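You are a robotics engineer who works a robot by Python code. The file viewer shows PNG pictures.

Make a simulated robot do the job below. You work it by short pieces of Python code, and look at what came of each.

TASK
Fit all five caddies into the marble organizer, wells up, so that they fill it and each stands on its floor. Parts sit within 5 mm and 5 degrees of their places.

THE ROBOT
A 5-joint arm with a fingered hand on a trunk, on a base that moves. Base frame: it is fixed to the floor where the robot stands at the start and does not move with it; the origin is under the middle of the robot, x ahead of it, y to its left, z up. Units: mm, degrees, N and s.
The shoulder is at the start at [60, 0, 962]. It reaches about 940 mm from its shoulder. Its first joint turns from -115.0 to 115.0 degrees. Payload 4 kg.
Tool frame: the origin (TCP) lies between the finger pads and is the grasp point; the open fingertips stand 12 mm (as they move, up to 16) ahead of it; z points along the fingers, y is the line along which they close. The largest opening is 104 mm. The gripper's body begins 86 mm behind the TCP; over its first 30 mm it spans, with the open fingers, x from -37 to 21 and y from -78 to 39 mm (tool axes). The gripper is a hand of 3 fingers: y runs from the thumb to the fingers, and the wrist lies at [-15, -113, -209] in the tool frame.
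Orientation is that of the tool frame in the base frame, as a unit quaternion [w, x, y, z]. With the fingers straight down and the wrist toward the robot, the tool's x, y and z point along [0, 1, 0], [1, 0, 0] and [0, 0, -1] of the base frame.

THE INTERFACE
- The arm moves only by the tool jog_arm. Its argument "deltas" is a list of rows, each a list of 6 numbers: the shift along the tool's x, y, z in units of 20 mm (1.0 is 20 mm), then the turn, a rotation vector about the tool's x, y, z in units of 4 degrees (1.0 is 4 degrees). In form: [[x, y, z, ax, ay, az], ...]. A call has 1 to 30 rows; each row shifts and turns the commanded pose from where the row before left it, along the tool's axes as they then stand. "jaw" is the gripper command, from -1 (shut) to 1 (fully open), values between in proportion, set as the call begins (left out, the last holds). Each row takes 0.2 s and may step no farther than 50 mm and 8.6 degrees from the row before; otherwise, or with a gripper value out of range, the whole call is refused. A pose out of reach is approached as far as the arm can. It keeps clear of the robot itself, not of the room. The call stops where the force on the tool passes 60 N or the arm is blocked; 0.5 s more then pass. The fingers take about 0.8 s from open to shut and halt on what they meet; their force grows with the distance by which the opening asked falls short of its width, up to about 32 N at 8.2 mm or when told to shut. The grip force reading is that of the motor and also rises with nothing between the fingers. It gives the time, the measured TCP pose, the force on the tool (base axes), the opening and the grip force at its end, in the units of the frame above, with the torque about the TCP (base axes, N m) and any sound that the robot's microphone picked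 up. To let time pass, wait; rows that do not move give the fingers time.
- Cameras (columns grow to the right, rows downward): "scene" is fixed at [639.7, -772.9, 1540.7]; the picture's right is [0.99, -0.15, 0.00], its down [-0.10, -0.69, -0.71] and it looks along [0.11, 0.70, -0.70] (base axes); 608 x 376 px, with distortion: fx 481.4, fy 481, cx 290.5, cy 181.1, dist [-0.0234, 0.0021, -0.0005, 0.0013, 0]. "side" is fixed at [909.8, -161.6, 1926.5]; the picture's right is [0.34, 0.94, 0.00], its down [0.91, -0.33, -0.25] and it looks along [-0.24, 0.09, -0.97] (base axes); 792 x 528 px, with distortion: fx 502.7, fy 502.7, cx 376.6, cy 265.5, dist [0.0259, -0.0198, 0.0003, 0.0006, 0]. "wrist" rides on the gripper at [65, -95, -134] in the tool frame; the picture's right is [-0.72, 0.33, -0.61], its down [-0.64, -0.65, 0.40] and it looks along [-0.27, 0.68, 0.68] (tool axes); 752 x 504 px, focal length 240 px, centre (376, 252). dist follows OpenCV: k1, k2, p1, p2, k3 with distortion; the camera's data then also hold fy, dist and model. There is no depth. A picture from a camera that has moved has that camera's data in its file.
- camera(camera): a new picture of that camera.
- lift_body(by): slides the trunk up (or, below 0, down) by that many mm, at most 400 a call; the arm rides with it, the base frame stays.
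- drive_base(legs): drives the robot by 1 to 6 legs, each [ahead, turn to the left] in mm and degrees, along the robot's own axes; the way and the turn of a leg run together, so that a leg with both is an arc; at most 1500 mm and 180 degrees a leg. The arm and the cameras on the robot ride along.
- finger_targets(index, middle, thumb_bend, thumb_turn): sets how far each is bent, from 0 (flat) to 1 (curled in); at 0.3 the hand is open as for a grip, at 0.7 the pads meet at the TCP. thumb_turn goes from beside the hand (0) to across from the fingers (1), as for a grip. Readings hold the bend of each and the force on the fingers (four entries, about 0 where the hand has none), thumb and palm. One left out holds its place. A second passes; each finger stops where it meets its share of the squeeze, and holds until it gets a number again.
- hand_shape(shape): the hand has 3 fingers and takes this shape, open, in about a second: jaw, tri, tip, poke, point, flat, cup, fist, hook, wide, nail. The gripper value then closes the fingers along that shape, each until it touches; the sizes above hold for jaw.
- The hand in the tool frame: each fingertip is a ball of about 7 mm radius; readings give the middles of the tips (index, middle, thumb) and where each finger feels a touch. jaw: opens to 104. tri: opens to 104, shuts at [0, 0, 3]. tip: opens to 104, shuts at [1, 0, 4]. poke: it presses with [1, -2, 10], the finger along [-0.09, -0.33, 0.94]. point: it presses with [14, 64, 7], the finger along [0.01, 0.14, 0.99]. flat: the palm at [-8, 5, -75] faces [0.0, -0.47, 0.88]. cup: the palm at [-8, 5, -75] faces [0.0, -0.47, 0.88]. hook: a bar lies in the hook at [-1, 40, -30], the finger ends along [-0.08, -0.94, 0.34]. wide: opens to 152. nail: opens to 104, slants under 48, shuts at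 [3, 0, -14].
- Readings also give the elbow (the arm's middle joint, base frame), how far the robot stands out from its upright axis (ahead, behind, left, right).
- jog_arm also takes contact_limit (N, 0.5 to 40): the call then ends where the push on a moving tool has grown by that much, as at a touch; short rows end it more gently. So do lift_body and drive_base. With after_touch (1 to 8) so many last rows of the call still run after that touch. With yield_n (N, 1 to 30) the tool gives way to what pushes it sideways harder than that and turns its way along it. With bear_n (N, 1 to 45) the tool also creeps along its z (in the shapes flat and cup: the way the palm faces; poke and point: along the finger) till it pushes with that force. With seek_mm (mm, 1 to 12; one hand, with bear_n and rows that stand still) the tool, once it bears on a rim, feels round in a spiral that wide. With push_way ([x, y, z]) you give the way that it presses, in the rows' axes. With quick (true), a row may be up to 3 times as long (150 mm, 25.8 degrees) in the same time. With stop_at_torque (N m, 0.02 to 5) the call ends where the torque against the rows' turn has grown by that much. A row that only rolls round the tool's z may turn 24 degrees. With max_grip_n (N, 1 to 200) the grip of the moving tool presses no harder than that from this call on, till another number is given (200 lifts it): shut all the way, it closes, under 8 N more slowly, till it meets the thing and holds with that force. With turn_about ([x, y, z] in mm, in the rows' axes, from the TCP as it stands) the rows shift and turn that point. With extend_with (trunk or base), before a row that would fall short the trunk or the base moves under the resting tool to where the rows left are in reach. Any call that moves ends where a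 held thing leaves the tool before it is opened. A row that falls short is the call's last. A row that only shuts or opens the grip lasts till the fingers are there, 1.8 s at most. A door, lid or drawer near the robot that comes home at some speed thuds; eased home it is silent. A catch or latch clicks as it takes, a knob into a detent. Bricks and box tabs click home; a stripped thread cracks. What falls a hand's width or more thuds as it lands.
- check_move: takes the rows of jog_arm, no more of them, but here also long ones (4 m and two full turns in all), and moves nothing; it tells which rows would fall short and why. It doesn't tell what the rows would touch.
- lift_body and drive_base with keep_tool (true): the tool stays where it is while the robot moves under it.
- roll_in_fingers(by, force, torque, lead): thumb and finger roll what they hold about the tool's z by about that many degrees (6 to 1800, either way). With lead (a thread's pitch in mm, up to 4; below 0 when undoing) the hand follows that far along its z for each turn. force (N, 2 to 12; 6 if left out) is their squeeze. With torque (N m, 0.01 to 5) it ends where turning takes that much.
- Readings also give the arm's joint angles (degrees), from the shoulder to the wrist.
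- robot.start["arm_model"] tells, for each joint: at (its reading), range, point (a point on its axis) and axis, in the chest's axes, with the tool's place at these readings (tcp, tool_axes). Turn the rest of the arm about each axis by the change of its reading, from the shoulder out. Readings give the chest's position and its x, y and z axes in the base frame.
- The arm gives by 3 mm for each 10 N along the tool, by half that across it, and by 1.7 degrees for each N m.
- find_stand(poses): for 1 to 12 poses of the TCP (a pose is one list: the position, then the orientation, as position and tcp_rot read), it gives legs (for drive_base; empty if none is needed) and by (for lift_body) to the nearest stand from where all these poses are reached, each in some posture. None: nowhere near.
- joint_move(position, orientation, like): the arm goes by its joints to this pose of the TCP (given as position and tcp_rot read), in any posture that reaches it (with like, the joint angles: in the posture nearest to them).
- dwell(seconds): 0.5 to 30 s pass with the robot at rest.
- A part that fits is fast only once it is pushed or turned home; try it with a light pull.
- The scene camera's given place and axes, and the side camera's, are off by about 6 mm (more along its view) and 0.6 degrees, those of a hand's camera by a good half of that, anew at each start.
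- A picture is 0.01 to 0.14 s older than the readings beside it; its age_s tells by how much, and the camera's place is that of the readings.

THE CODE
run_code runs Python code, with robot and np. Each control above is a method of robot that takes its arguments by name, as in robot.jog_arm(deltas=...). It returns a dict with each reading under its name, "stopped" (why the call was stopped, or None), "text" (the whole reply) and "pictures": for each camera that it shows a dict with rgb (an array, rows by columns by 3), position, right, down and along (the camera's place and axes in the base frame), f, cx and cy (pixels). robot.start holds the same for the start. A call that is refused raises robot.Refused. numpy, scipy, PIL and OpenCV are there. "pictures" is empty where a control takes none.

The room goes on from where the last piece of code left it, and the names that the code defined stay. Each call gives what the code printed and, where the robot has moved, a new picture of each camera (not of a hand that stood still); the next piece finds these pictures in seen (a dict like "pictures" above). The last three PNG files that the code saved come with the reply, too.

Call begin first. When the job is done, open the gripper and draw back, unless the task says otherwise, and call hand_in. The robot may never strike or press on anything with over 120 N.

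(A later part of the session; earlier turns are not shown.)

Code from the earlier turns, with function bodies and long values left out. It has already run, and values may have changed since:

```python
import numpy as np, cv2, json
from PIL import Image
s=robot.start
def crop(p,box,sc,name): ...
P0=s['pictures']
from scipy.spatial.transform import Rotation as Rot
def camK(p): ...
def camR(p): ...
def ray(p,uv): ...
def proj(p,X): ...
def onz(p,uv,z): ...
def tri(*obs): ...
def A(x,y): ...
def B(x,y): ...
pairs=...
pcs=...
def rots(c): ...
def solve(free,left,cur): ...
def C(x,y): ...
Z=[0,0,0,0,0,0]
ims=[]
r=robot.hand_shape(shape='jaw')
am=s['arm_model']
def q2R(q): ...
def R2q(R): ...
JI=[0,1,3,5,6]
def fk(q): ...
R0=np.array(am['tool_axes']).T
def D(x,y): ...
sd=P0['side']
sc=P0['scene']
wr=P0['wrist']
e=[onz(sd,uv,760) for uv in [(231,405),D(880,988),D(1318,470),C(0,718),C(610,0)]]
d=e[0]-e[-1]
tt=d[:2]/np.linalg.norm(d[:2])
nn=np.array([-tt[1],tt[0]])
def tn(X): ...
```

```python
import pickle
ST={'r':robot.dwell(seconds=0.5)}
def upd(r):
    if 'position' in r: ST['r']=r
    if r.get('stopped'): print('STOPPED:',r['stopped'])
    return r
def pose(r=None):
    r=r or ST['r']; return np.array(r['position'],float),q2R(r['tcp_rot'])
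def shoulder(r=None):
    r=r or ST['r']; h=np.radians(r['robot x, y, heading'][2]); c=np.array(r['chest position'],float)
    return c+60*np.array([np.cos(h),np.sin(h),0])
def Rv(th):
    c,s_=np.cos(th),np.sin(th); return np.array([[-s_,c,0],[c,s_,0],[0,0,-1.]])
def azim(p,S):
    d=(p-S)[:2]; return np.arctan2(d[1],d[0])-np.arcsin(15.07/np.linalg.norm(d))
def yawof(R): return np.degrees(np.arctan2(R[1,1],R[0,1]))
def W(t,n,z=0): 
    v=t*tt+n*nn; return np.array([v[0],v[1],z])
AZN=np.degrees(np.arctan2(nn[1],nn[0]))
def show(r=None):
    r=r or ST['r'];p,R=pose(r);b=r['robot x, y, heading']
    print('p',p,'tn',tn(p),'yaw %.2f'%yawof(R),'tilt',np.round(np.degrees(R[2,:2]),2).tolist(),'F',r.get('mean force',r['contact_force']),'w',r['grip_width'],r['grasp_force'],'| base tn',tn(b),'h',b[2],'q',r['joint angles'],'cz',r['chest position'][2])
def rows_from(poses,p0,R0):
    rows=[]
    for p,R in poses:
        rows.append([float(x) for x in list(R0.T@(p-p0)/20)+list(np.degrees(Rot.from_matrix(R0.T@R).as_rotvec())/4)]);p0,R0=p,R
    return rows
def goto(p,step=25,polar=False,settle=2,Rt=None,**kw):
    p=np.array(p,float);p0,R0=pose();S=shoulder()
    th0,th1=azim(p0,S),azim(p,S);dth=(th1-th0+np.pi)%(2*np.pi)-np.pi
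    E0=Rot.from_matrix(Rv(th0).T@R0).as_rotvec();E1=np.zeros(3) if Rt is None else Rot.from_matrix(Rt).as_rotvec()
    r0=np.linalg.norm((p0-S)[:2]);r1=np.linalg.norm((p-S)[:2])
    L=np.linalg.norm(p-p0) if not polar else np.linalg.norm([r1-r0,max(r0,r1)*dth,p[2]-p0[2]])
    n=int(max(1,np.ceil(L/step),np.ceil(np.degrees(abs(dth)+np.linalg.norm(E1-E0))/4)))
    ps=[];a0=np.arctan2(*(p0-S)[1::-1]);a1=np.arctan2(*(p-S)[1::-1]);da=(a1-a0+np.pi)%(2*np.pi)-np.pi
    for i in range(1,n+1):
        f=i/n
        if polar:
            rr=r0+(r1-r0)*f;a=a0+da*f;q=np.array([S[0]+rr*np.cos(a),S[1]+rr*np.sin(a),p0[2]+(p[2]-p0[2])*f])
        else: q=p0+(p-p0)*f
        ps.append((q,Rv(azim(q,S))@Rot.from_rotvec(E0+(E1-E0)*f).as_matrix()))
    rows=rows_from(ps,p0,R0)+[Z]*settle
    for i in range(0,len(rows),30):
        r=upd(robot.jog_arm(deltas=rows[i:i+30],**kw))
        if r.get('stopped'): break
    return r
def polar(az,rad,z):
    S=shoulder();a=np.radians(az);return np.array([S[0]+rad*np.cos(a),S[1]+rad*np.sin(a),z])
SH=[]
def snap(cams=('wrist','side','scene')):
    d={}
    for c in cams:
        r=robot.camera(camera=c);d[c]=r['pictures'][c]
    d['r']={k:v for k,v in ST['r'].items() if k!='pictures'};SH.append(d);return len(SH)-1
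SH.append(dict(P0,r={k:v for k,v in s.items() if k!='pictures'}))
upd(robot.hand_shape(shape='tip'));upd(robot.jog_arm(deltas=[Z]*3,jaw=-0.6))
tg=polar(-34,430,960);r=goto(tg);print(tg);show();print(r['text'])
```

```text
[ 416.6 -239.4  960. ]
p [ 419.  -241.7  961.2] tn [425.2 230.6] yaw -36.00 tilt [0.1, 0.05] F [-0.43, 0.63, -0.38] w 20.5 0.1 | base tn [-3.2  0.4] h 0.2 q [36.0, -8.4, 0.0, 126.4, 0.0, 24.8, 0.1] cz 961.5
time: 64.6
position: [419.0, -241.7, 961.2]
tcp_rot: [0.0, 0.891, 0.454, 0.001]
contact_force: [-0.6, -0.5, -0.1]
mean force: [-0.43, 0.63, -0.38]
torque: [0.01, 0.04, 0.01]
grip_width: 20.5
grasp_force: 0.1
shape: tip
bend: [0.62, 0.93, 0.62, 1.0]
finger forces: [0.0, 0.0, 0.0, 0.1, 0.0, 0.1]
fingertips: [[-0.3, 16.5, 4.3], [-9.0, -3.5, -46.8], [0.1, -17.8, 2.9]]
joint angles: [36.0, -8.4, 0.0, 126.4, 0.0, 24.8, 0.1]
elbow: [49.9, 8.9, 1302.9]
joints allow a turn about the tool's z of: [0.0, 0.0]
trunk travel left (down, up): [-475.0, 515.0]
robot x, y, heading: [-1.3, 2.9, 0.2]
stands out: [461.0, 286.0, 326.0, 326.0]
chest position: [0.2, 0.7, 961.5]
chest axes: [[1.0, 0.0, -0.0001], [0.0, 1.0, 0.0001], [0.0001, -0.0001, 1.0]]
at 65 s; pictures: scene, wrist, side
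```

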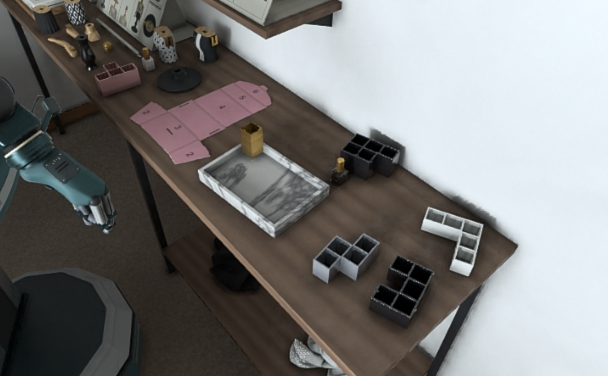

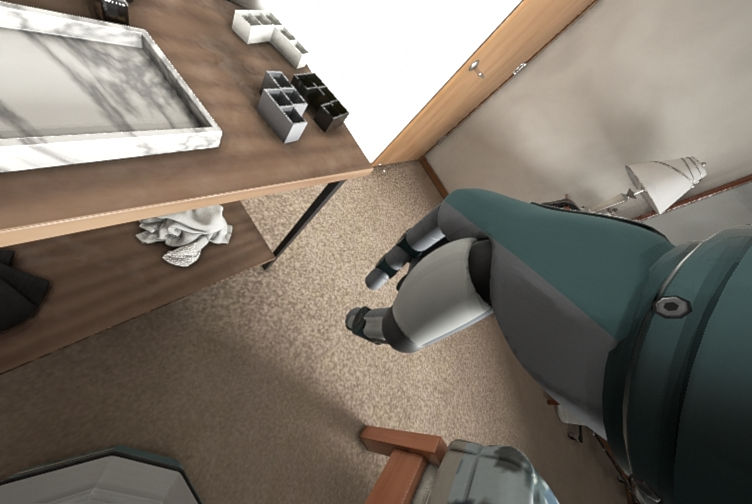

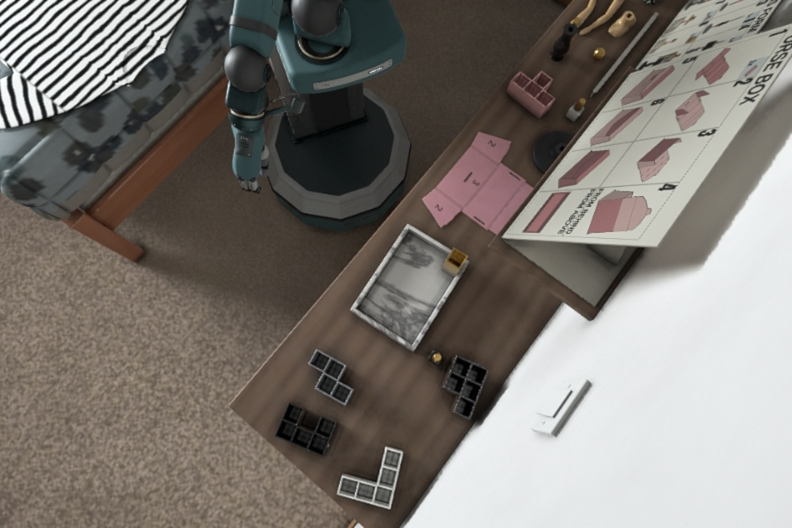

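```python
snap()
ids=[]
for t,n,z in [(520,470,920),(540,560,900),(430,560,900),(330,480,900)]:
    goto(W(t,n,z));show();ids.append(snap())
def sheet(ids,name='a.png',cam='wrist',cols=2):
    ims=[SH[i][cam]['rgb'] for i in ids]
    while len(ims)%cols: ims.append(np.zeros_like(ims[0]))
    Image.fromarray(np.vstack([np.hstack(ims[i:i+cols]) for i in range(0,len(ims),cols)])).save(name)
sheet(ids);print(ids)
```

```text
p [ 671.6 -194.   917.9] tn [516.7 470.8] yaw -19.22 tilt [0.04, -0.25] F [0.58, -0.15, -0.22] w 20.5 0.0 | base tn [-3.2  0.4] h 0.2 q [19.0, 27.9, 0.0, 87.1, 0.0, 28.2, 0.2] cz 961.5
p [ 760.4 -168.6  898.6] tn [541.6 559.8] yaw -14.95 tilt [0.16, -0.02] F [0.44, -0.05, 0.38] w 20.5 0.0 | base tn [-3.2  0.4] h 0.2 q [14.8, 43.0, 0.0, 65.5, 0.0, 34.5, 0.1] cz 961.5
p [700.8 -73.8 899.7] tn [429.6 558.6] yaw -7.79 tilt [-0.25, -0.06] F [-0.16, 0.04, -0.07] w 20.5 0.2 | base tn [-3.2  0.4] h 0.2 q [7.9, 29.4, 0.0, 87.9, 0.0, 25.8, -0.4] cz 961.5
p [582.4 -29.6 899.3] tn [330.  480.8] yaw -4.94 tilt [0.0, 0.0] F [-0.24, 0.05, -0.1] w 20.5 0.0 | base tn [-3.2  0.4] h 0.2 q [5.0, 10.8, 0.0, 115.3, 0.0, 16.8, 0.0] cz 961.5
[2, 3, 4, 5]
at 72 s; pictures: scene, wrist, side, a.png
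```

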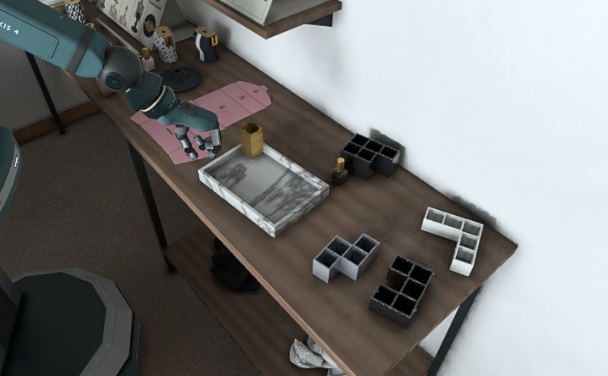

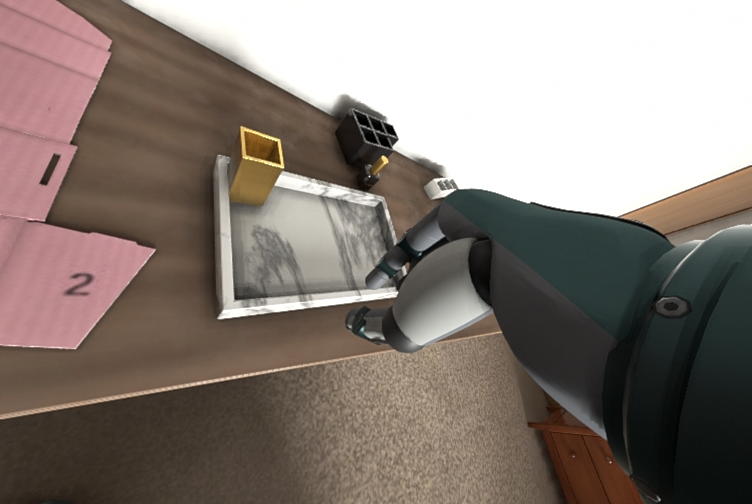

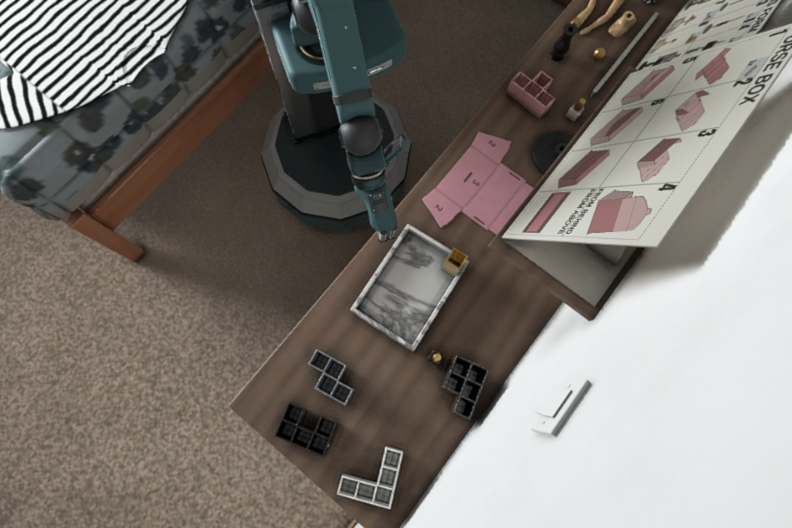

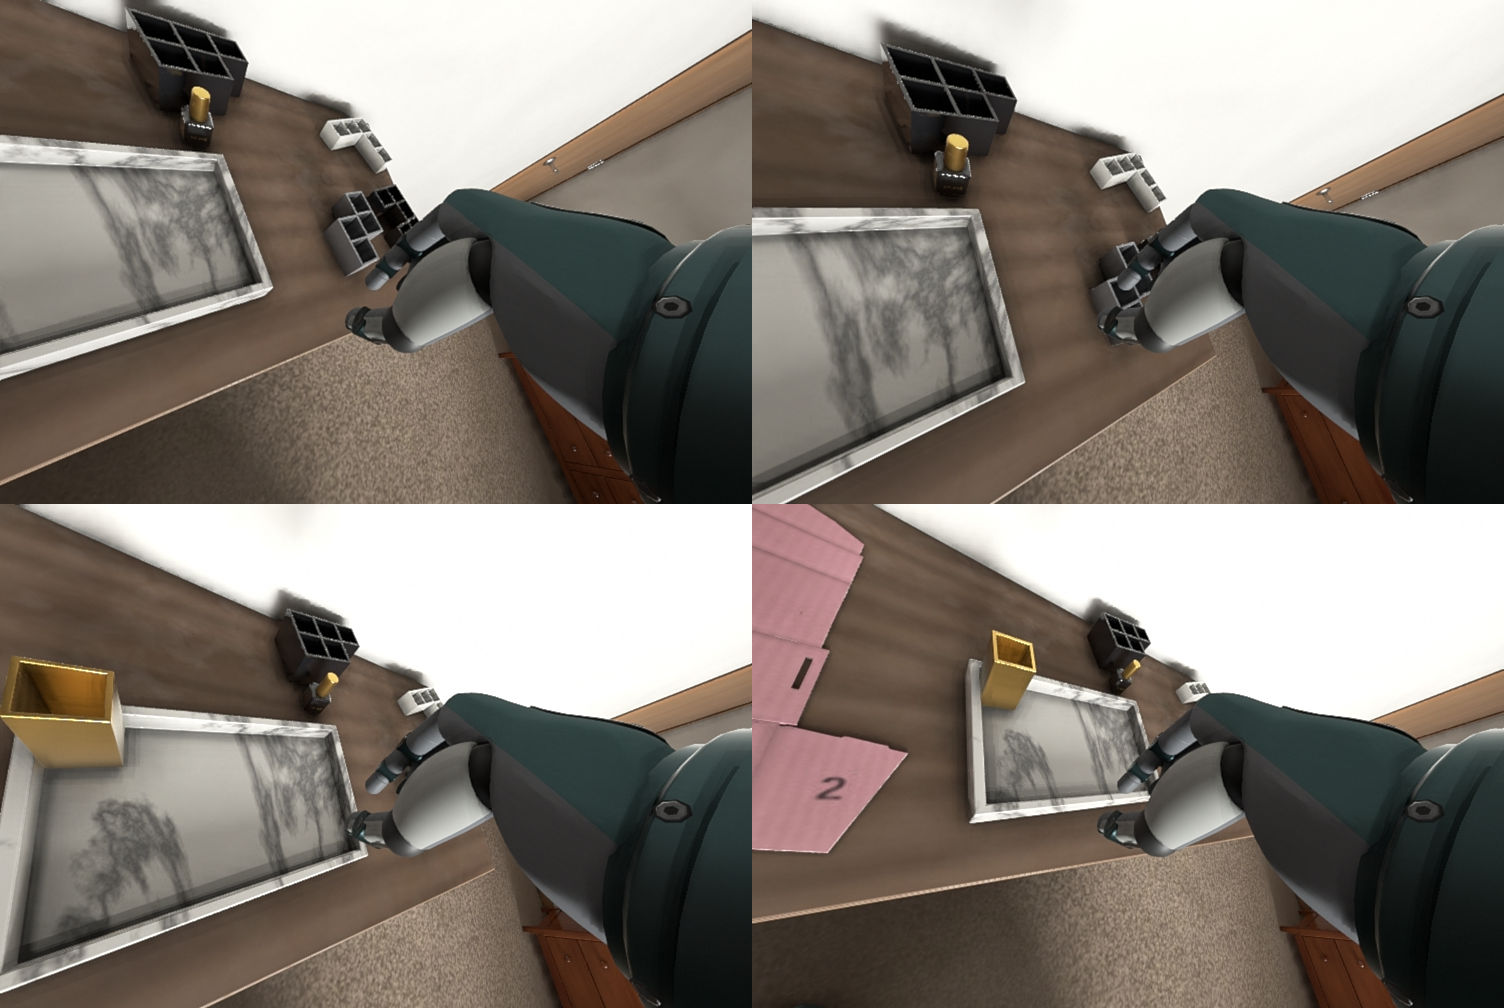

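```python
goto(polar(10,430,930));
goto(polar(50,430,930),polar=True);i=snap()
goto(polar(70,430,930),polar=True);j=snap()
show()
r=upd(robot.drive_base(legs=[[47,0],[0,-58.65]]));show()
r=upd(robot.drive_base(legs=[[450,0]]));show();print(r['text'])
k=snap();sheet([i,j,k]);print(i,j,k)
```

```text
p [207.1 408.5 930. ] tn [-239.7  390.2] yaw 67.85 tilt [-0.02, -0.11] F [-0.68, 0.37, 0.19] w 20.5 0.1 | base tn [-3.2  0.4] h 0.2 q [-68.1, -5.7, 0.0, 129.1, 0.0, 19.7, 0.2] cz 961.5
p [504.1  34.3 928.8] tn [234.5 447.5] yaw 9.08 tilt [0.09, -0.07] F [-0.2, 0.4, -0.1] w 20.5 0.1 | base tn [20.6 40.8] h -58.9 q [-68.1, -5.5, 0.0, 129.1, 0.0, 19.5, 0.2] cz 961.7
p [ 727.9 -343.3  928.9] tn [673.4 440.7] yaw 8.76 tilt [0.09, -0.07] F [0.1, -0.1, 1.0] w 20.5 0.0 | base tn [462.1  35.9] h -59.3 q [-68.1, -5.5, 0.0, 129.1, 0.0, 19.5, 0.2] cz 961.9
time: 85.9
position: [727.9, -343.3, 928.9]
tcp_rot: [-0.001, 0.651, 0.759, 0.0]
contact_force: [0.1, -0.1, 1.0]
torque: [0.04, -0.01, -0.01]
grip_width: 20.5
grasp_force: 0.0
shape: tip
bend: [0.62, 0.93, 0.62, 1.0]
finger forces: [0.0, 0.0, 0.0, 0.0, 0.0, 0.0]
fingertips: [[-0.3, 16.5, 4.3], [-9.0, -3.5, -46.8], [0.1, -17.8, 2.9]]
joint angles: [-68.1, -5.5, 0.0, 129.1, 0.0, 19.5, 0.2]
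elbow: [304.8, -426.2, 1302.1]
trunk travel left (down, up): [-475.0, 515.0]
robot x, y, heading: [272.4, -375.0, -59.3]
stands out: [286.0, 286.0, 453.0, 326.0]
chest position: [270.7, -372.9, 961.9]
chest axes: [[0.5113, -0.8594, 0.0002], [0.8594, 0.5113, -0.0001], [0.0, 0.0002, 1.0]]
6 7 8
at 86 s; pictures: scene, wrist, side, a.png
```

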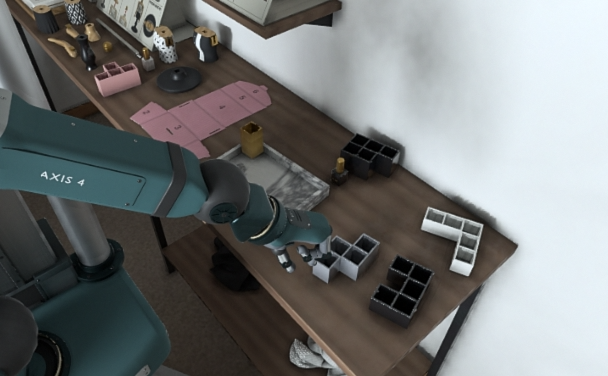

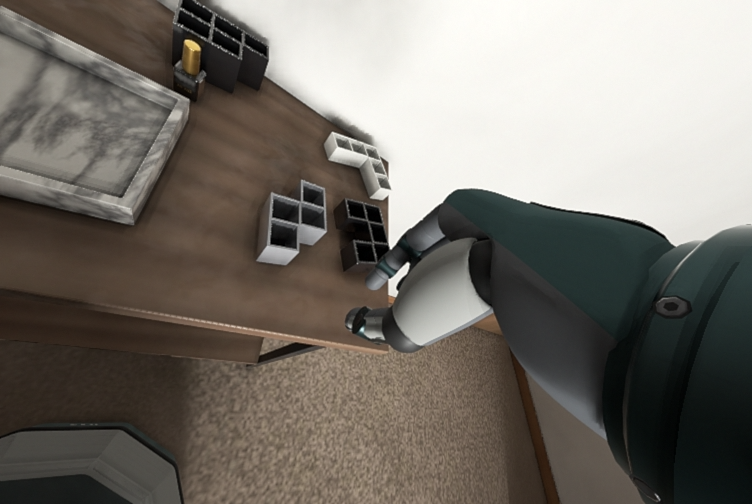

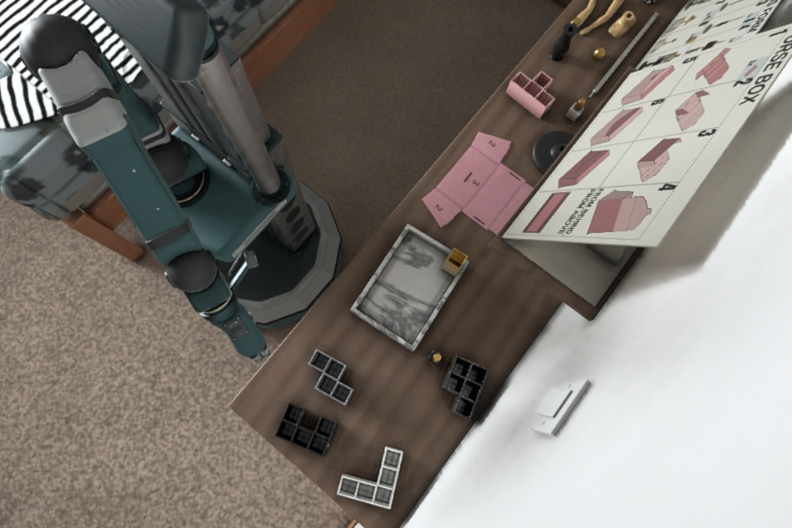

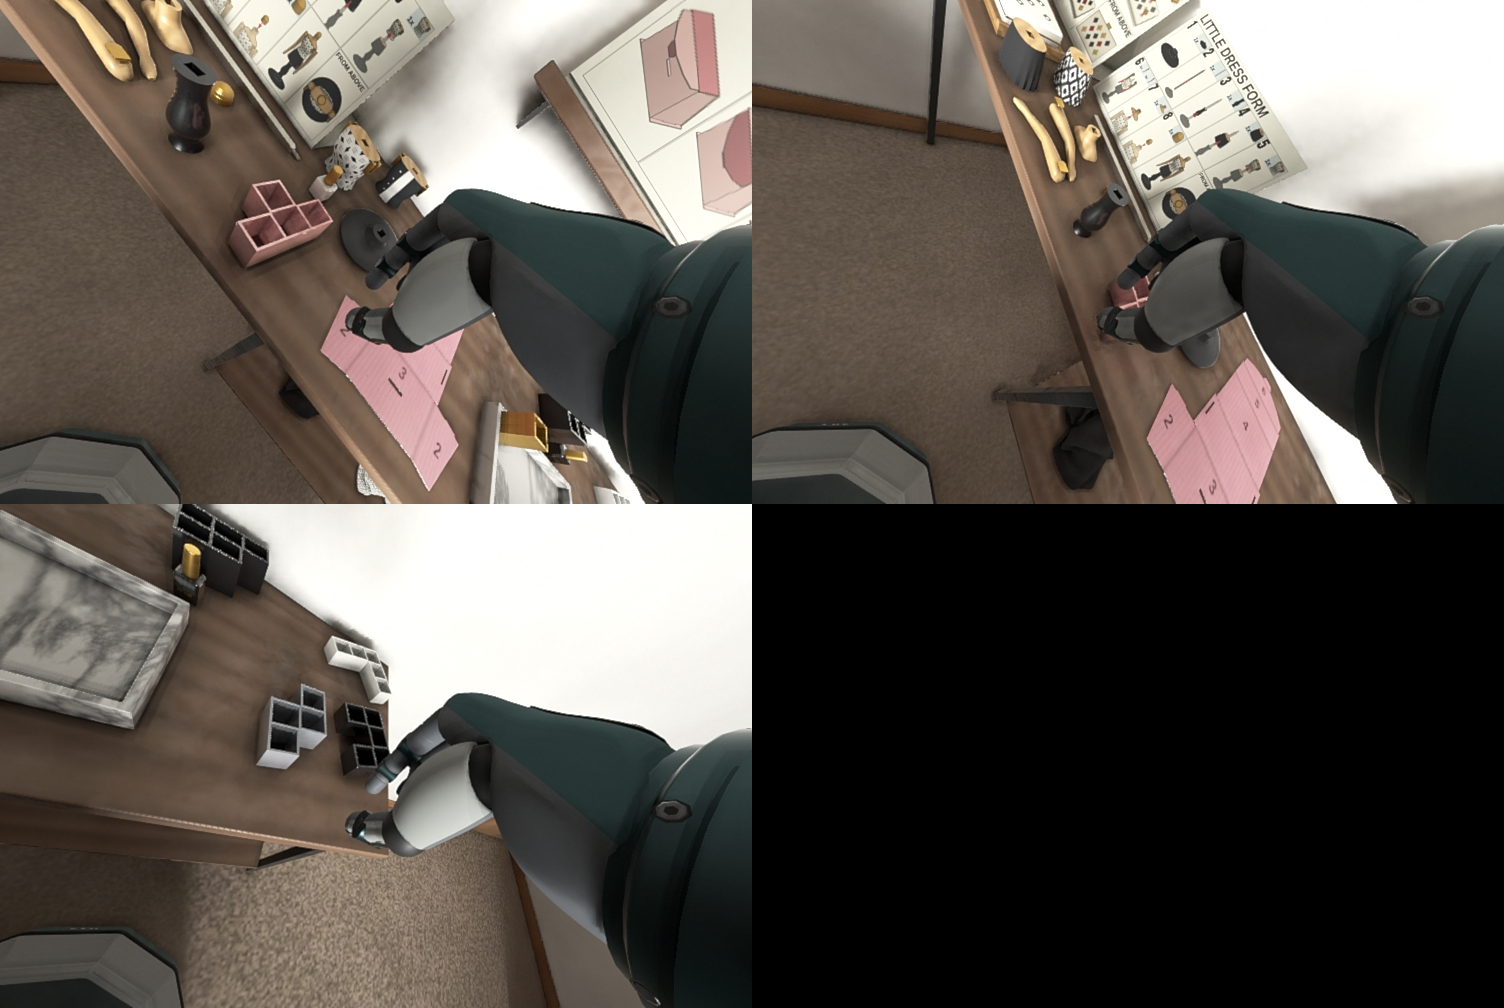

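```python
def shoulder(r=None):
    r=r or ST['r']; return np.array(r['chest position'],float)+60*np.array(r['chest axes'][0])
def heading(r=None):
    r=r or ST['r']; a=r['chest axes'][0]; return np.degrees(np.arctan2(a[1],a[0]))
ids=[]
for t,n,z in [(700,560,880),(800,600,880),(800,760,880),(560,760,900),(480,600,880),(400,560,900)]:
    goto(W(t,n,z));show();ids.append(snap())
sheet(ids);print(ids)
```

```text
p [ 844.9 -300.8  880.2] tn [698.4 562.6] yaw 11.20 tilt [-0.07, -0.09] F [0.23, 0.11, -0.14] w 20.5 0.0 | base tn [462.1  35.9] h -59.2 q [-70.4, 17.5, 0.0, 109.6, 0.0, 16.1, -0.1] cz 961.9
p [ 928.  -369.4  881. ] tn [800.4 597.5] yaw 3.65 tilt [0.01, -0.16] F [-0.02, 0.04, 0.58] w 20.5 0.0 | base tn [462.1  35.9] h -59.2 q [-62.9, 28.3, 0.0, 93.2, 0.0, 21.6, 0.0] cz 961.9
p [1065.8 -284.2  878.5] tn [799.9 759.5] yaw 9.33 tilt [-0.01, 0.16] F [0.51, 0.35, 0.21] w 20.5 0.0 | base tn [462.1  35.9] h -59.2 q [-68.6, 57.8, 0.0, 41.9, 0.0, 43.0, 0.1] cz 961.9
p [943.3 -79.8 902.3] tn [561.6 762.1] yaw 27.07 tilt [0.1, -0.06] F [0.16, -0.11, 0.11] w 20.5 0.1 | base tn [462.1  35.9] h -59.2 q [-86.4, 44.6, 0.0, 62.0, 0.0, 36.5, 0.2] cz 961.9
p [762.5 -95.4 880.2] tn [480.3 599.9] yaw 34.05 tilt [0.01, 0.51] F [-0.87, 0.42, -0.15] w 20.5 0.0 | base tn [462.1  35.9] h -59.2 q [-93.3, 18.8, 0.0, 108.0, 0.0, 15.6, 0.1] cz 961.9
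p [684.2 -49.7 901.6] tn [400.4 557. ] yaw 42.61 tilt [0.12, -0.3] F [-0.05, 0.14, 0.25] w 20.5 0.0 | base tn [462.1  35.9] h -59.2 q [-102.1, 12.9, 0.0, 112.2, 0.0, 18.2, 0.2] cz 961.9
[9, 10, 11, 12, 13, 14]
at 98 s; pictures: scene, wrist, side, a.png
```

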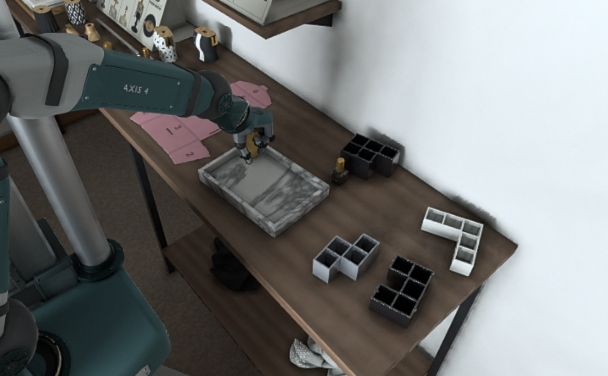

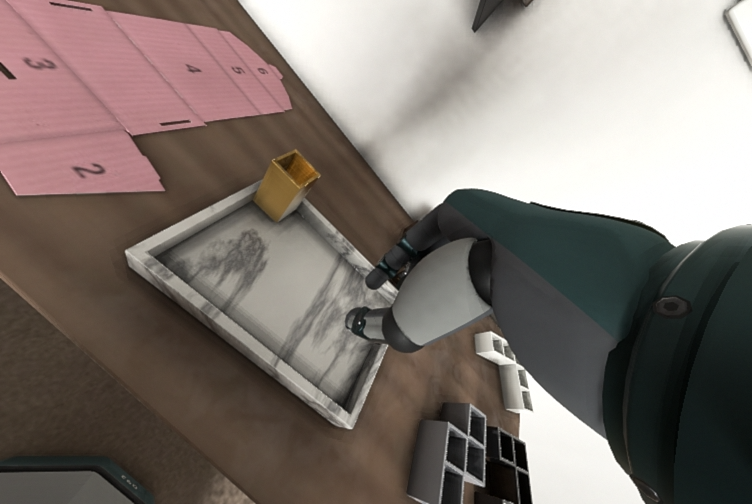

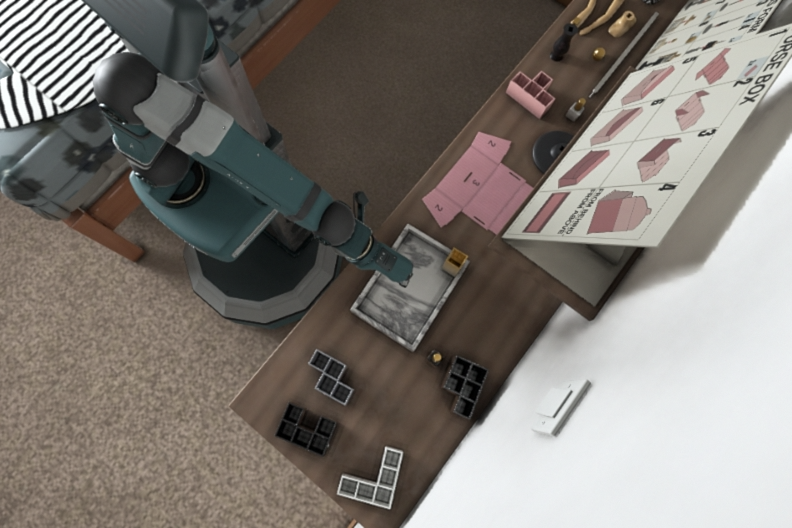

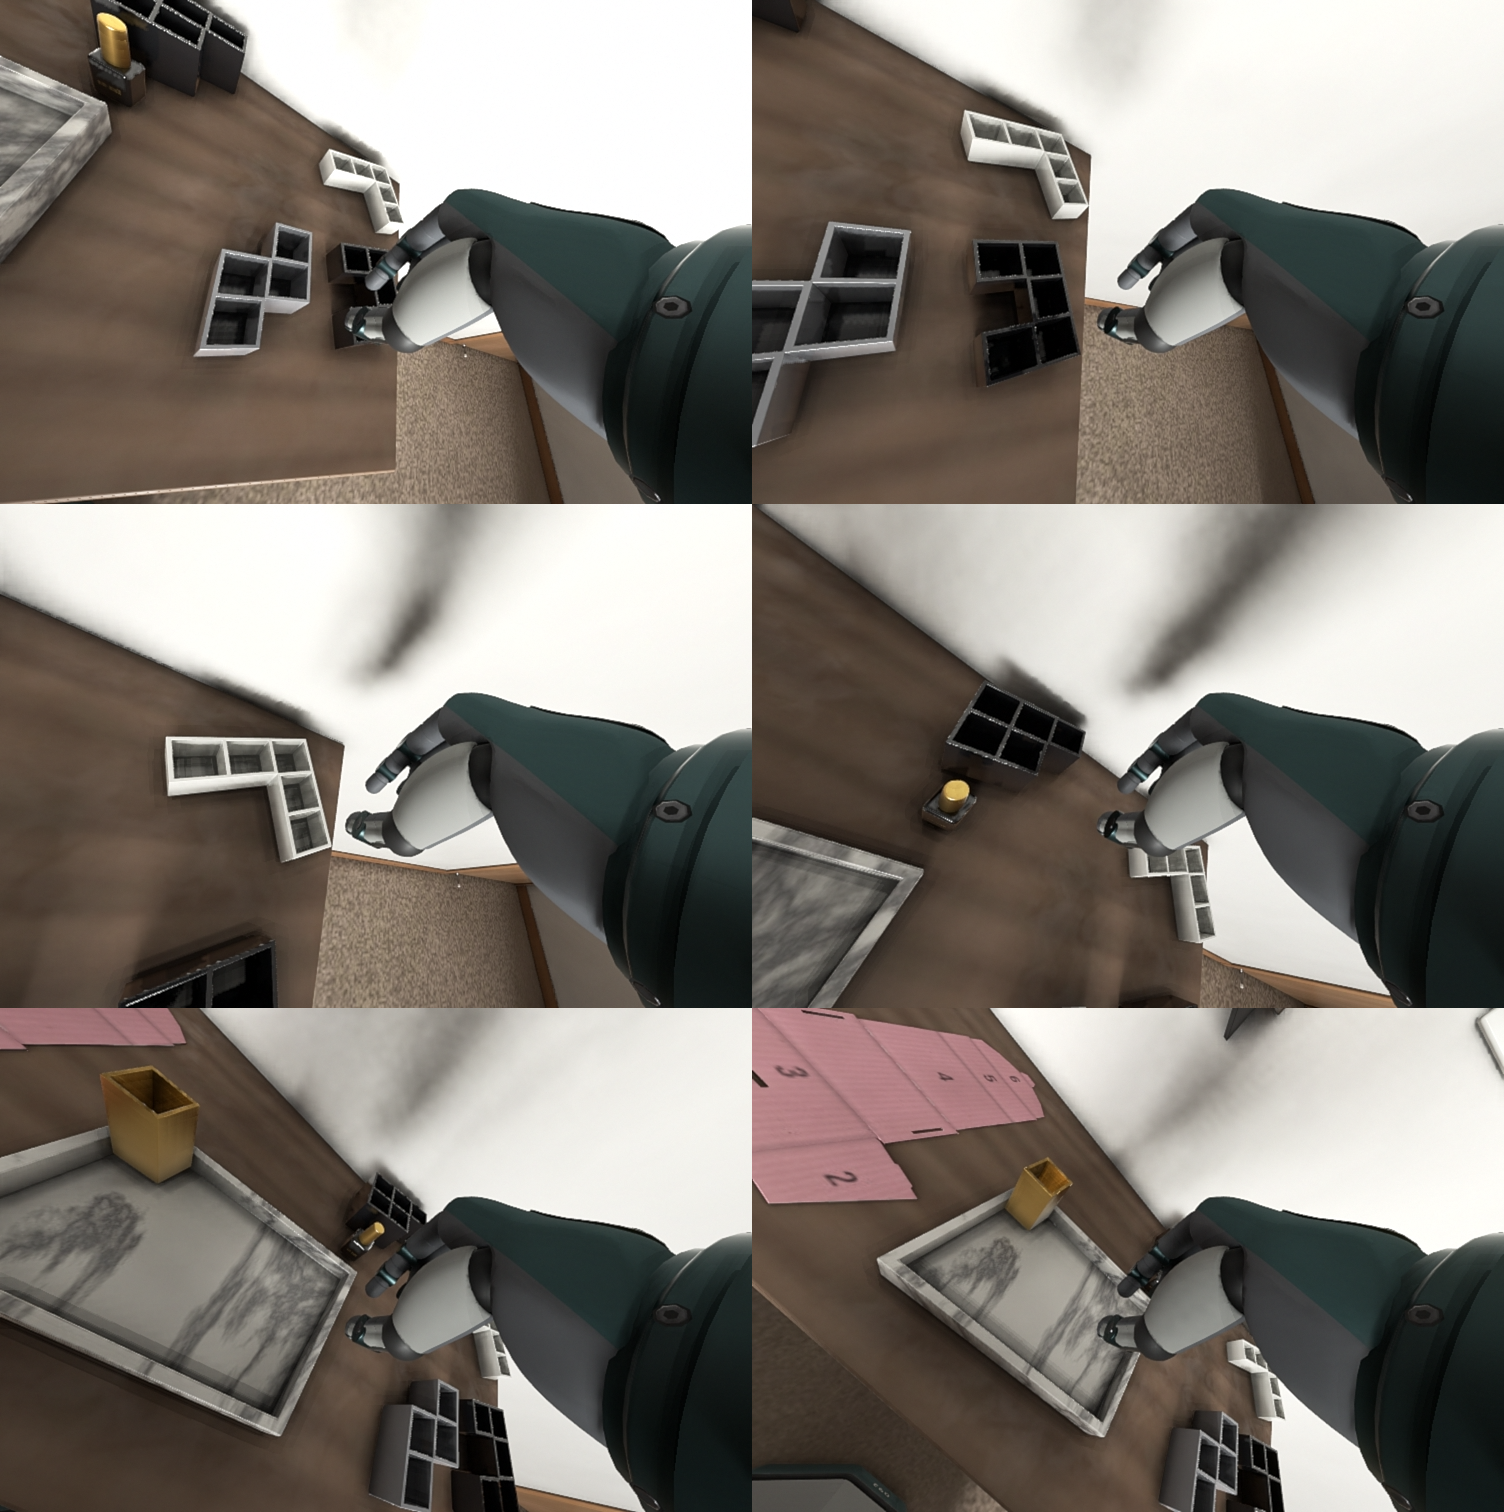

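```python
from scipy.optimize import least_squares
from scipy import ndimage as ndi
import copy
CAL={c:np.zeros(6) for c in ['wrist','side','scene']}
def corr(p,d):
    R=camR(p); q=dict(p); q['position']=np.array(p['position'],float)+R.T@d[:3]
    R2=Rot.from_rotvec(np.radians(d[3:6])).as_matrix()@R; q['right'],q['down'],q['along']=R2; return q
def fproj(p,X):
    c=(X-p['position'])@np.array([p['right'],p['down'],p['along']]).T
    zz=np.maximum(c[:,2],1e-3);x=c[:,0]/zz;y=c[:,1]/zz
    if 'dist' in p:
        k1,k2,p1,p2,k3=p['dist'];r2=x*x+y*y;f=1+k1*r2+k2*r2*r2
        x,y=x*f+2*p1*x*y+p2*(r2+2*x*x),y*f+p1*(r2+2*y*y)+2*p2*x*y
    return np.c_[p['f']*x+p['cx'],p.get('fy',p['f'])*y+p['cy']]
def rz(a): a=np.radians(a);return np.array([[np.cos(a),-np.sin(a),0],[np.sin(a),np.cos(a),0],[0,0,1]])
G=dict(c=37.5,g=0.7,zt=760.,hS=50.,hU=40.,hV=38.,hP=62.,hT=55.,Lu=246.,Lv=171.,wo=9.,ho=33.,hf=5.,hB=80.,bs=36.,bu=0.,bv=0.,w=2.5,wd=2.5)
PO={'O':[564,40,-52.6],'S':[765,-251,-47],'U':[853,-341,-41],'V':[970,-230,-35],'P':[882,32,-45.5],'T':[265,430,-58]}
def toW(k,L,PO,G): return np.atleast_2d(L)@rz(PO[k][2]).T+np.array([PO[k][0],PO[k][1],G['zt']])
def lp(k,i,j,si,sj,G):
    if k=='O': return [3*G['c']+si*G['Lu']/2,2*G['c']+sj*G['Lv']/2,G['ho']]
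    if k=='B': return [.5*G['c']+G['bu']+si*G['bs']/2,3.5*G['c']+G['bv']+sj*G['bs']/2,G['hB']]
    return [i*G['c']-si*G['g'],j*G['c']-sj*G['g'],G['h'+k]]
NL=('O',0,0,-1,-1);NR=('O',0,0,1,-1);FR=('O',0,0,1,1);FL=('O',0,0,-1,1)
B1=('B',0,0,-1,1);B2=('B',0,0,1,1);B3=('B',0,0,1,-1);B4=('B',0,0,-1,-1)
K=dict(S1=('S',0,0,-1,-1),S2=('S',1,0,1,-1),S3=('S',2,3,1,1),S4=('S',1,3,-1,1),S5=('S',0,2,-1,1),S6=('S',2,1,1,-1),
U1=('U',0,0,-1,-1),U2=('U',2,0,1,-1),U3=('U',2,3,1,1),U4=('U',0,3,-1,1),V1=('V',0,3,-1,1),V2=('V',0,2,-1,-1),V3=('V',3,3,1,1),V4=('V',3,0,1,-1),V5=('V',2,0,-1,-1),
P1=('P',0,0,-1,-1),P2=('P',0,2,-1,1),P3=('P',3,2,1,1),P4=('P',2,0,1,-1))
K['org near-L']=NL;K['org near-R']=NR;K['org far-R']=FR
obs=[]
for k,(a,b) in pairs.items():
    if k=='V1': obs+=[(0,'side',K['V2'],A(*a)),(0,'scene',K['V1'],B(*b))]
    elif k=='V2': obs+=[(0,'side',K['V1'],A(*a)),(0,'scene',K['V2'],B(*b))]
    else: obs+=[(0,'side',K[k],A(*a)),(0,'scene',K[k],B(*b))]
w_={2:[(FR,222,155),(NR,272,287)],3:[(FR,227,209),(NR,272,381)],4:[(FR,336,221),(NR,367,348),(B1,12,153),(B2,114,168),(B3,111,218),(B4,1,210)],
5:[(NL,220,315),(FL,217,156),(B1,240,127),(B2,281,139),(B3,284,168),(B4,241,155)],14:[(NL,126,250),(NR,352,425),(B4,272,158),(B1,296,150),(B2,319,174),(B3,300,187)],
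13:[(FR,355,263),(NR,284,425),(B4,101,63),(B1,152,58),(B2,198,95),(B3,160,109)],
9:[(K['S1'],197,347),(K['S2'],257,346),(K['S5'],220,250),(K['S3'],312,230),(K['S4'],277,223),(K['S6'],308,302)],
10:[(K['S4'],77,222),(K['S3'],159,230),(K['S6'],143,339),(K['U4'],220,240),(K['U3'],305,241),(K['U2'],328,353),(K['U1'],236,385)],
11:[(K['V1'],165,233),(K['V3'],306,234),(K['V4'],331,343),(K['V5'],296,351),(K['V2'],167,275)],
12:[(K['P2'],233,177),(K['P1'],194,233),(K['P4'],286,270),(K['P3'],333,225)]}
for i,l in w_.items():
    for k,x,y in l: obs.append((i,'wrist',k,(x,y)))
for k,uv in [(('T',1,0,-1,-1),(402,285)),(('T',2,0,1,-1),(366,320)),(('T',2,3,1,1),(503,430)),(('T',1,3,-1,1),(541,394)),(('T',0,1,-1,-1),(485,283)),(('T',0,2,-1,1),(531,320))]: obs.append((0,'side',k,C(*uv)))
obs+=[(6,'wrist',('T',1,0,-1,-1),(236,221)),(6,'wrist',('T',0,1,-1,-1),(252,184)),(6,'wrist',('T',0,2,-1,1),(281,180)),(6,'wrist',('T',2,3,1,1),(332,219))]
gk=['c','hS','hU','hV','hP','hT','Lu','Lv','ho','hB','bs','bu','bv'];ws=sorted({o[0] for o in obs if o[1]=='wrist'})
def unpack(x):
    G2=dict(G);G2.update(zip(gk,x[:len(gk)]));n=len(gk);P2={}
    for k in PO: P2[k]=list(x[n:n+3]);n+=3
    C2={}
    for c in CAL: C2[c]=x[n:n+6];n+=6
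    N2={}
    for i in ws: N2[i]=x[n:n+6];n+=6
    return G2,P2,C2,N2
def res(x):
    G2,P2,C2,N2=unpack(x);o=[]
    for i,c,k,uv in obs:
        p=corr(SH[i][c],C2[c]+(N2[i] if c=='wrist' else 0))
        o+=list(fproj(p,toW('O' if k[0]=='B' else k[0],lp(*k,G2),P2,G2))[0]-uv)
    for c in CAL: o+=list(C2[c]/(np.array([3,3,3,.3,.3,.3]) if c=='wrist' else np.array([6,6,9,.6,.6,.6])))
    for i in ws: o+=list(N2[i]/np.array([.7,.7,.7,.15,.15,.15]))
    return np.array(o)
x0=np.r_[[G[k] for k in gk],np.ravel(list(PO.values())),np.zeros(18+6*len(ws))]
so=least_squares(res,x0,loss='soft_l1',max_nfev=60)
G,PO,CAL,NO=unpack(so.x)
np.set_printoptions(precision=2,suppress=True)
print({k:round(float(v),1) for k,v in G.items()});print({k:np.round(v,1).tolist() for k,v in PO.items()});print(CAL);print(NO)
rr=res(so.x)[:2*len(obs)].reshape(-1,2);print(np.sqrt((rr**2).mean()));print([(o[:3],r_) for o,r_ in zip(obs,rr) if np.abs(r_).max()>1.8])
```

```text
{'c': 37.8, 'g': 0.7, 'zt': 760.0, 'hS': 49.7, 'hU': 42.0, 'hV': 40.9, 'hP': 63.0, 'hT': 55.6, 'Lu': 247.1, 'Lv': 169.8, 'wo': 9.0, 'ho': 33.0, 'hf': 5.0, 'hB': 90.9, 'bs': 36.0, 'bu': -0.0, 'bv': -0.3, 'w': 2.5, 'wd': 2.5}
{'O': [570.9, 40.4, -52.7], 'S': [766.6, -251.9, -48.0], 'U': [852.4, -344.2, -41.2], 'V': [967.3, -241.6, -34.2], 'P': [882.4, 30.4, -44.2], 'T': [262.5, 483.8, -63.8]}
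{'wrist': array([ 0.35, -0.29,  0.6 ,  0.16,  0.04,  0.01]), 'side': array([ 0.55, -3.76, -1.97,  0.06,  0.06, -0.05]), 'scene': array([ 0.9 ,  2.97, -2.41, -0.1 , -0.39,  0.06])}
{2: array([ 0.02,  0.11, -0.02,  0.01,  0.01,  0.04]), 3: array([-0.05,  0.13, -0.03,  0.01,  0.03,  0.07]), 4: array([-0.08,  0.18, -0.44,  0.09,  0.04, -0.  ]), 5: array([ 0.16, -0.3 ,  0.54, -0.07, -0.04,  0.02]), 6: array([ 0.01, -0.14,  0.01, -0.02,  0.01, -0.02]), 9: array([ 0.52,  0.05,  0.44, -0.02, -0.05,  0.05]), 10: array([-0.32, -0.12, -0.12,  0.04,  0.03, -0.07]), 11: array([-0.15, -0.16, -0.01, -0.05,  0.03, -0.01]), 12: array([ 0.12,  0.2 ,  0.08,  0.03, -0.03,  0.  ]), 13: array([-0.53,  0.1 , -0.05,  0.02,  0.03, -0.03]), 14: array([ 0.33, -0.07, -0.29,  0.01, -0.05, -0.03])}
0.9029629743480078
[((0, 'scene', ('S', 2, 1, 1, -1)), array([0.26, 2.14])), ((0, 'side', ('P', 0, 2, -1, 1)), array([ 0.54, -2.18])), ((5, 'wrist', ('O', 0, 0, -1, -1)), array([ 1.26, -2.68])), ((13, 'wrist', ('O', 0, 0, 1, -1)), array([-1.93, -0.62])), ((9, 'wrist', ('S', 2, 3, 1, 1)), array([-1.47,  2.24])), ((9, 'wrist', ('S', 1, 3, -1, 1)), array([-2.2, -0.7])), ((10, 'wrist', ('S', 2, 1, 1, -1)), array([-1.97,  0.56])), ((11, 'wrist', ('V', 0, 3, -1, 1)), array([-0.05, -2.23])), ((11, 'wrist', ('V', 3, 0, 1, -1)), array([ 0.47, -2.6 ])), ((11, 'wrist', ('V', 2, 0, -1, -1)), array([-2.08,  1.95])), ((11, 'wrist', ('V', 0, 2, -1, -1)), array([0.96, 1.84])), ((12, 'wrist', ('P', 0, 0, -1, -1)), array([0.71, 2.84]))]
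at 98 s; pictures: none, as the robot has not moved
```

```python
for k in 'SUVPT': G['w'+k]=2.5;G['d'+k]=2.5
def edges(k,G):
    """list of (a,b,inward normal of the rim, kind) in the part's frame"""
    E=[];c=G['c']
    def rect(cx,cy,a,b,z,sg,kind):
        for (x0,y0,x1,y1,nx,ny) in [(-1,-1,1,-1,0,1),(1,-1,1,1,-1,0),(1,1,-1,1,0,-1),(-1,1,-1,-1,1,0)]:
            E.append(([cx+x0*a/2,cy+y0*b/2,z],[cx+x1*a/2,cy+y1*b/2,z],[sg*nx,sg*ny,0],kind))
    if k=='O':
        rect(3*c,2*c,G['Lu'],G['Lv'],G['ho'],1,'out');rect(3*c,2*c,G['Lu']-2*G['wo'],G['Lv']-2*G['wo'],G['ho'],-1,'in')
        rect(3*c,2*c,G['Lu'],G['Lv'],0,1,'bot')
        bx,by=.5*c+G['bu'],3.5*c+G['bv']
        rect(bx,by,G['bs'],G['bs'],G['hB'],1,'out');rect(bx,by,G['bs'],G['bs'],G['hf'],1,'bot')
        for sx in(-1,1):
            for sy in(-1,1): E.append(([bx+sx*G['bs']/2,by+sy*G['bs']/2,G['hf']],[bx+sx*G['bs']/2,by+sy*G['bs']/2,G['hB']],[0,0,0],'ver'))
        return E
    cs=set(pcs[k]);g=G['g'];h=G['h'+k];w=G['w'+k];d=G['d'+k]
    for (i,j) in sorted(cs):
        o=lambda a,b:(i+a,j+b) not in cs
        lo=lambda a,b:(g+w) if o(a,b) else d/2
        x0,x1,y0,y1=i*c+lo(-1,0),(i+1)*c-lo(1,0),j*c+lo(0,-1),(j+1)*c-lo(0,1)
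        rect((x0+x1)/2,(y0+y1)/2,x1-x0,y1-y0,h,-1,'in')
        x0,x1,y0,y1=i*c+g*o(-1,0),(i+1)*c-g*o(1,0),j*c+g*o(0,-1),(j+1)*c-g*o(0,1)
        for (a,b),p,q in [((0,-1),(x0,y0),(x1,y0)),((1,0),(x1,y0),(x1,y1)),((0,1),(x1,y1),(x0,y1)),((-1,0),(x0,y1),(x0,y0))]:
            if o(a,b):
                E.append(([*p,h],[*q,h],[-a,-b,0],'out'));E.append(([*p,0],[*q,0],[-a,-b,0],'bot'))
        for a,b in[(-1,-1),(1,-1),(1,1),(-1,1)]:
            if o(a,0) and o(0,b):
                p=(x0 if a<0 else x1,y0 if b<0 else y1);E.append(([*p,0],[*p,h],[0,0,0],'ver'))
    return E
def boxes(k,G):
    c=G['c']
    if k=='O':
        x0,x1,y0,y1=3*c-G['Lu']/2,3*c+G['Lu']/2,2*c-G['Lv']/2,2*c+G['Lv']/2;w=G['wo'];h=G['ho']
        return [([x0,y0,0],[x1,y0+w,h]),([x0,y1-w,0],[x1,y1,h]),([x0,y0,0],[x0+w,y1,h]),([x1-w,y0,0],[x1,y1,h]),([1,3*c+1,0],[c-1,4*c-1,G['hB']])]
    return [([i*c+.7,j*c+.7,0],[i*c+c-.7,j*c+c-.7,G['h'+k]]) for i,j in pcs[k]]
def TR(po,G):
    R=rz(po[2]);t=np.array([po[0],po[1],G['zt']])
    if len(po)>3: t=t+[0,0,po[3]]
    if len(po)>4: R=R@Rot.from_rotvec(np.radians([po[4],po[5],0])).as_matrix()
    return R,t
HM=np.zeros((504,752),np.uint8)
cv2.fillPoly(HM,[np.array([(341,322),(350,303),(380,304),(386,294),(362,290),(362,274),(400,232),(438,203),(455,184),(490,184),(560,200),(625,212),(675,236),(752,220),(752,504),(630,504),(598,435),(530,385),(492,325),(420,356),(395,354),(350,340)])],1)
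def segd(o,X,a,b):
    ts=np.linspace(0,1,14);Q=a[None]+(b-a)[None]*ts[:,None];v=X-o;L=np.linalg.norm(v,axis=1);v=v/L[:,None]
    tq=np.clip((Q-o)@v.T,0,L[None]);return np.linalg.norm(o+tq[...,None]*v[None]-Q[:,None],axis=2).min(0)
def visible(p,X,PO,G,cam,r):
    o=p['position'];ok=np.ones(len(X),bool)
    for k in PO:
        R,t=TR(PO[k],G);ol=(o-t)@R;dl=(X-t)@R-ol;dl[np.abs(dl)<1e-9]=1e-9
        for lo,hi in boxes(k,G):
            t0=(np.array(lo)+.25-ol)/dl;t1=(np.array(hi)-.25-ol)/dl
            a=np.minimum(t0,t1).max(1);b=np.maximum(t0,t1).min(1);ok&=~((a<b)&(a<0.998)&(b>0))
    uv=fproj(p,X);H,Wd=p['rgb'].shape[:2]
    ok&=(uv[:,0]>5)&(uv[:,0]<Wd-6)&(uv[:,1]>5)&(uv[:,1]<H-6)&((X-o)@p['along']>20)
    if cam=='wrist': ok&=HM[np.clip(uv[:,1],0,H-1).astype(int),np.clip(uv[:,0],0,Wd-1).astype(int)]==0
    else:
        tp,R=pose(r);wri=tp+R@[-15,-113,-209];el=np.array(r['elbow']);S=shoulder(r);pal=tp+R@[-5,-15,-90];ch=np.array(r['chest position'])
        for a,b,rad in[(S,el,75),(el,wri,60),(wri,pal,52),(pal,tp+R@[0,0,-15],32),(wri,tp+R@[75,-100,-140],25),(ch*[1,1,0],ch*[1,1,0]+[0,0,1750],200)]: ok&=segd(o,X,a,b)>rad
    return ok
def cam_of(i,c,CAL,NO): return corr(SH[i][c],CAL[c]+(NO.get(i,0) if c=='wrist' else 0))
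def overlay(i,c,keys=None,box=None,sc=3,PO_=None,kinds=('out','in','bot','ver'),gam=0.7):
    PO_=PO_ or PO;p=cam_of(i,c,CAL,NO);pts=[]
    for k in keys or PO_:
        R,t=TR(PO_[k],G)
        for a,b,_,kind in edges(k,G):
            if kind not in kinds: continue
            a,b=np.array(a),np.array(b);n=int(np.linalg.norm(b-a)/(2 if c=='wrist' else 3))+2
            pts.append((a+(b-a)*np.linspace(0,1,n)[:,None])@R.T+t)
    X=np.vstack(pts);uv=fproj(p,X[visible(p,X,PO_,G,c,SH[i]['r'])])
    if box is None:
        if len(uv)==0: return np.zeros((50,50,3),np.uint8)
        box=(int(max(0,uv[:,0].min()-15)),int(max(0,uv[:,1].min()-15)),int(uv[:,0].max()+15),int(uv[:,1].max()+15))
    im=Image.fromarray((255*(p['rgb']/255.)**gam).astype(np.uint8)).crop(box)
    if sc>20: sc=sc/max(im.width,im.height)
    im=np.array(im.resize((int(im.width*sc),int(im.height*sc)),Image.BICUBIC))
    for u,v in uv: cv2.circle(im,(int(round((u-box[0]+.5)*sc-.5)),int(round((v-box[1]+.5)*sc-.5))),1,(0,255,0),-1)
    return im
def tile(ims,name='a.png',cols=2):
    h=max(i.shape[0] for i in ims);w=max(i.shape[1] for i in ims);rows=-(-len(ims)//cols);o=np.zeros((h*rows,w*cols,3),np.uint8)
    for n,i in enumerate(ims): o[n//cols*h:n//cols*h+i.shape[0],n%cols*w:n%cols*w+i.shape[1]]=i
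    Image.fromarray(o).save(name)
tile([overlay(10,'wrist','S',sc=800),overlay(10,'wrist','U',sc=800),overlay(11,'wrist','V',sc=800),overlay(12,'wrist','P',sc=800)],'a.png')
tile([overlay(4,'wrist','O',sc=900),overlay(13,'wrist','O',sc=900),overlay(14,'wrist','O',sc=900),overlay(6,'wrist','T',sc=800)],'b.png')
```

```text
at 98 s; pictures: a.png, b.png
```

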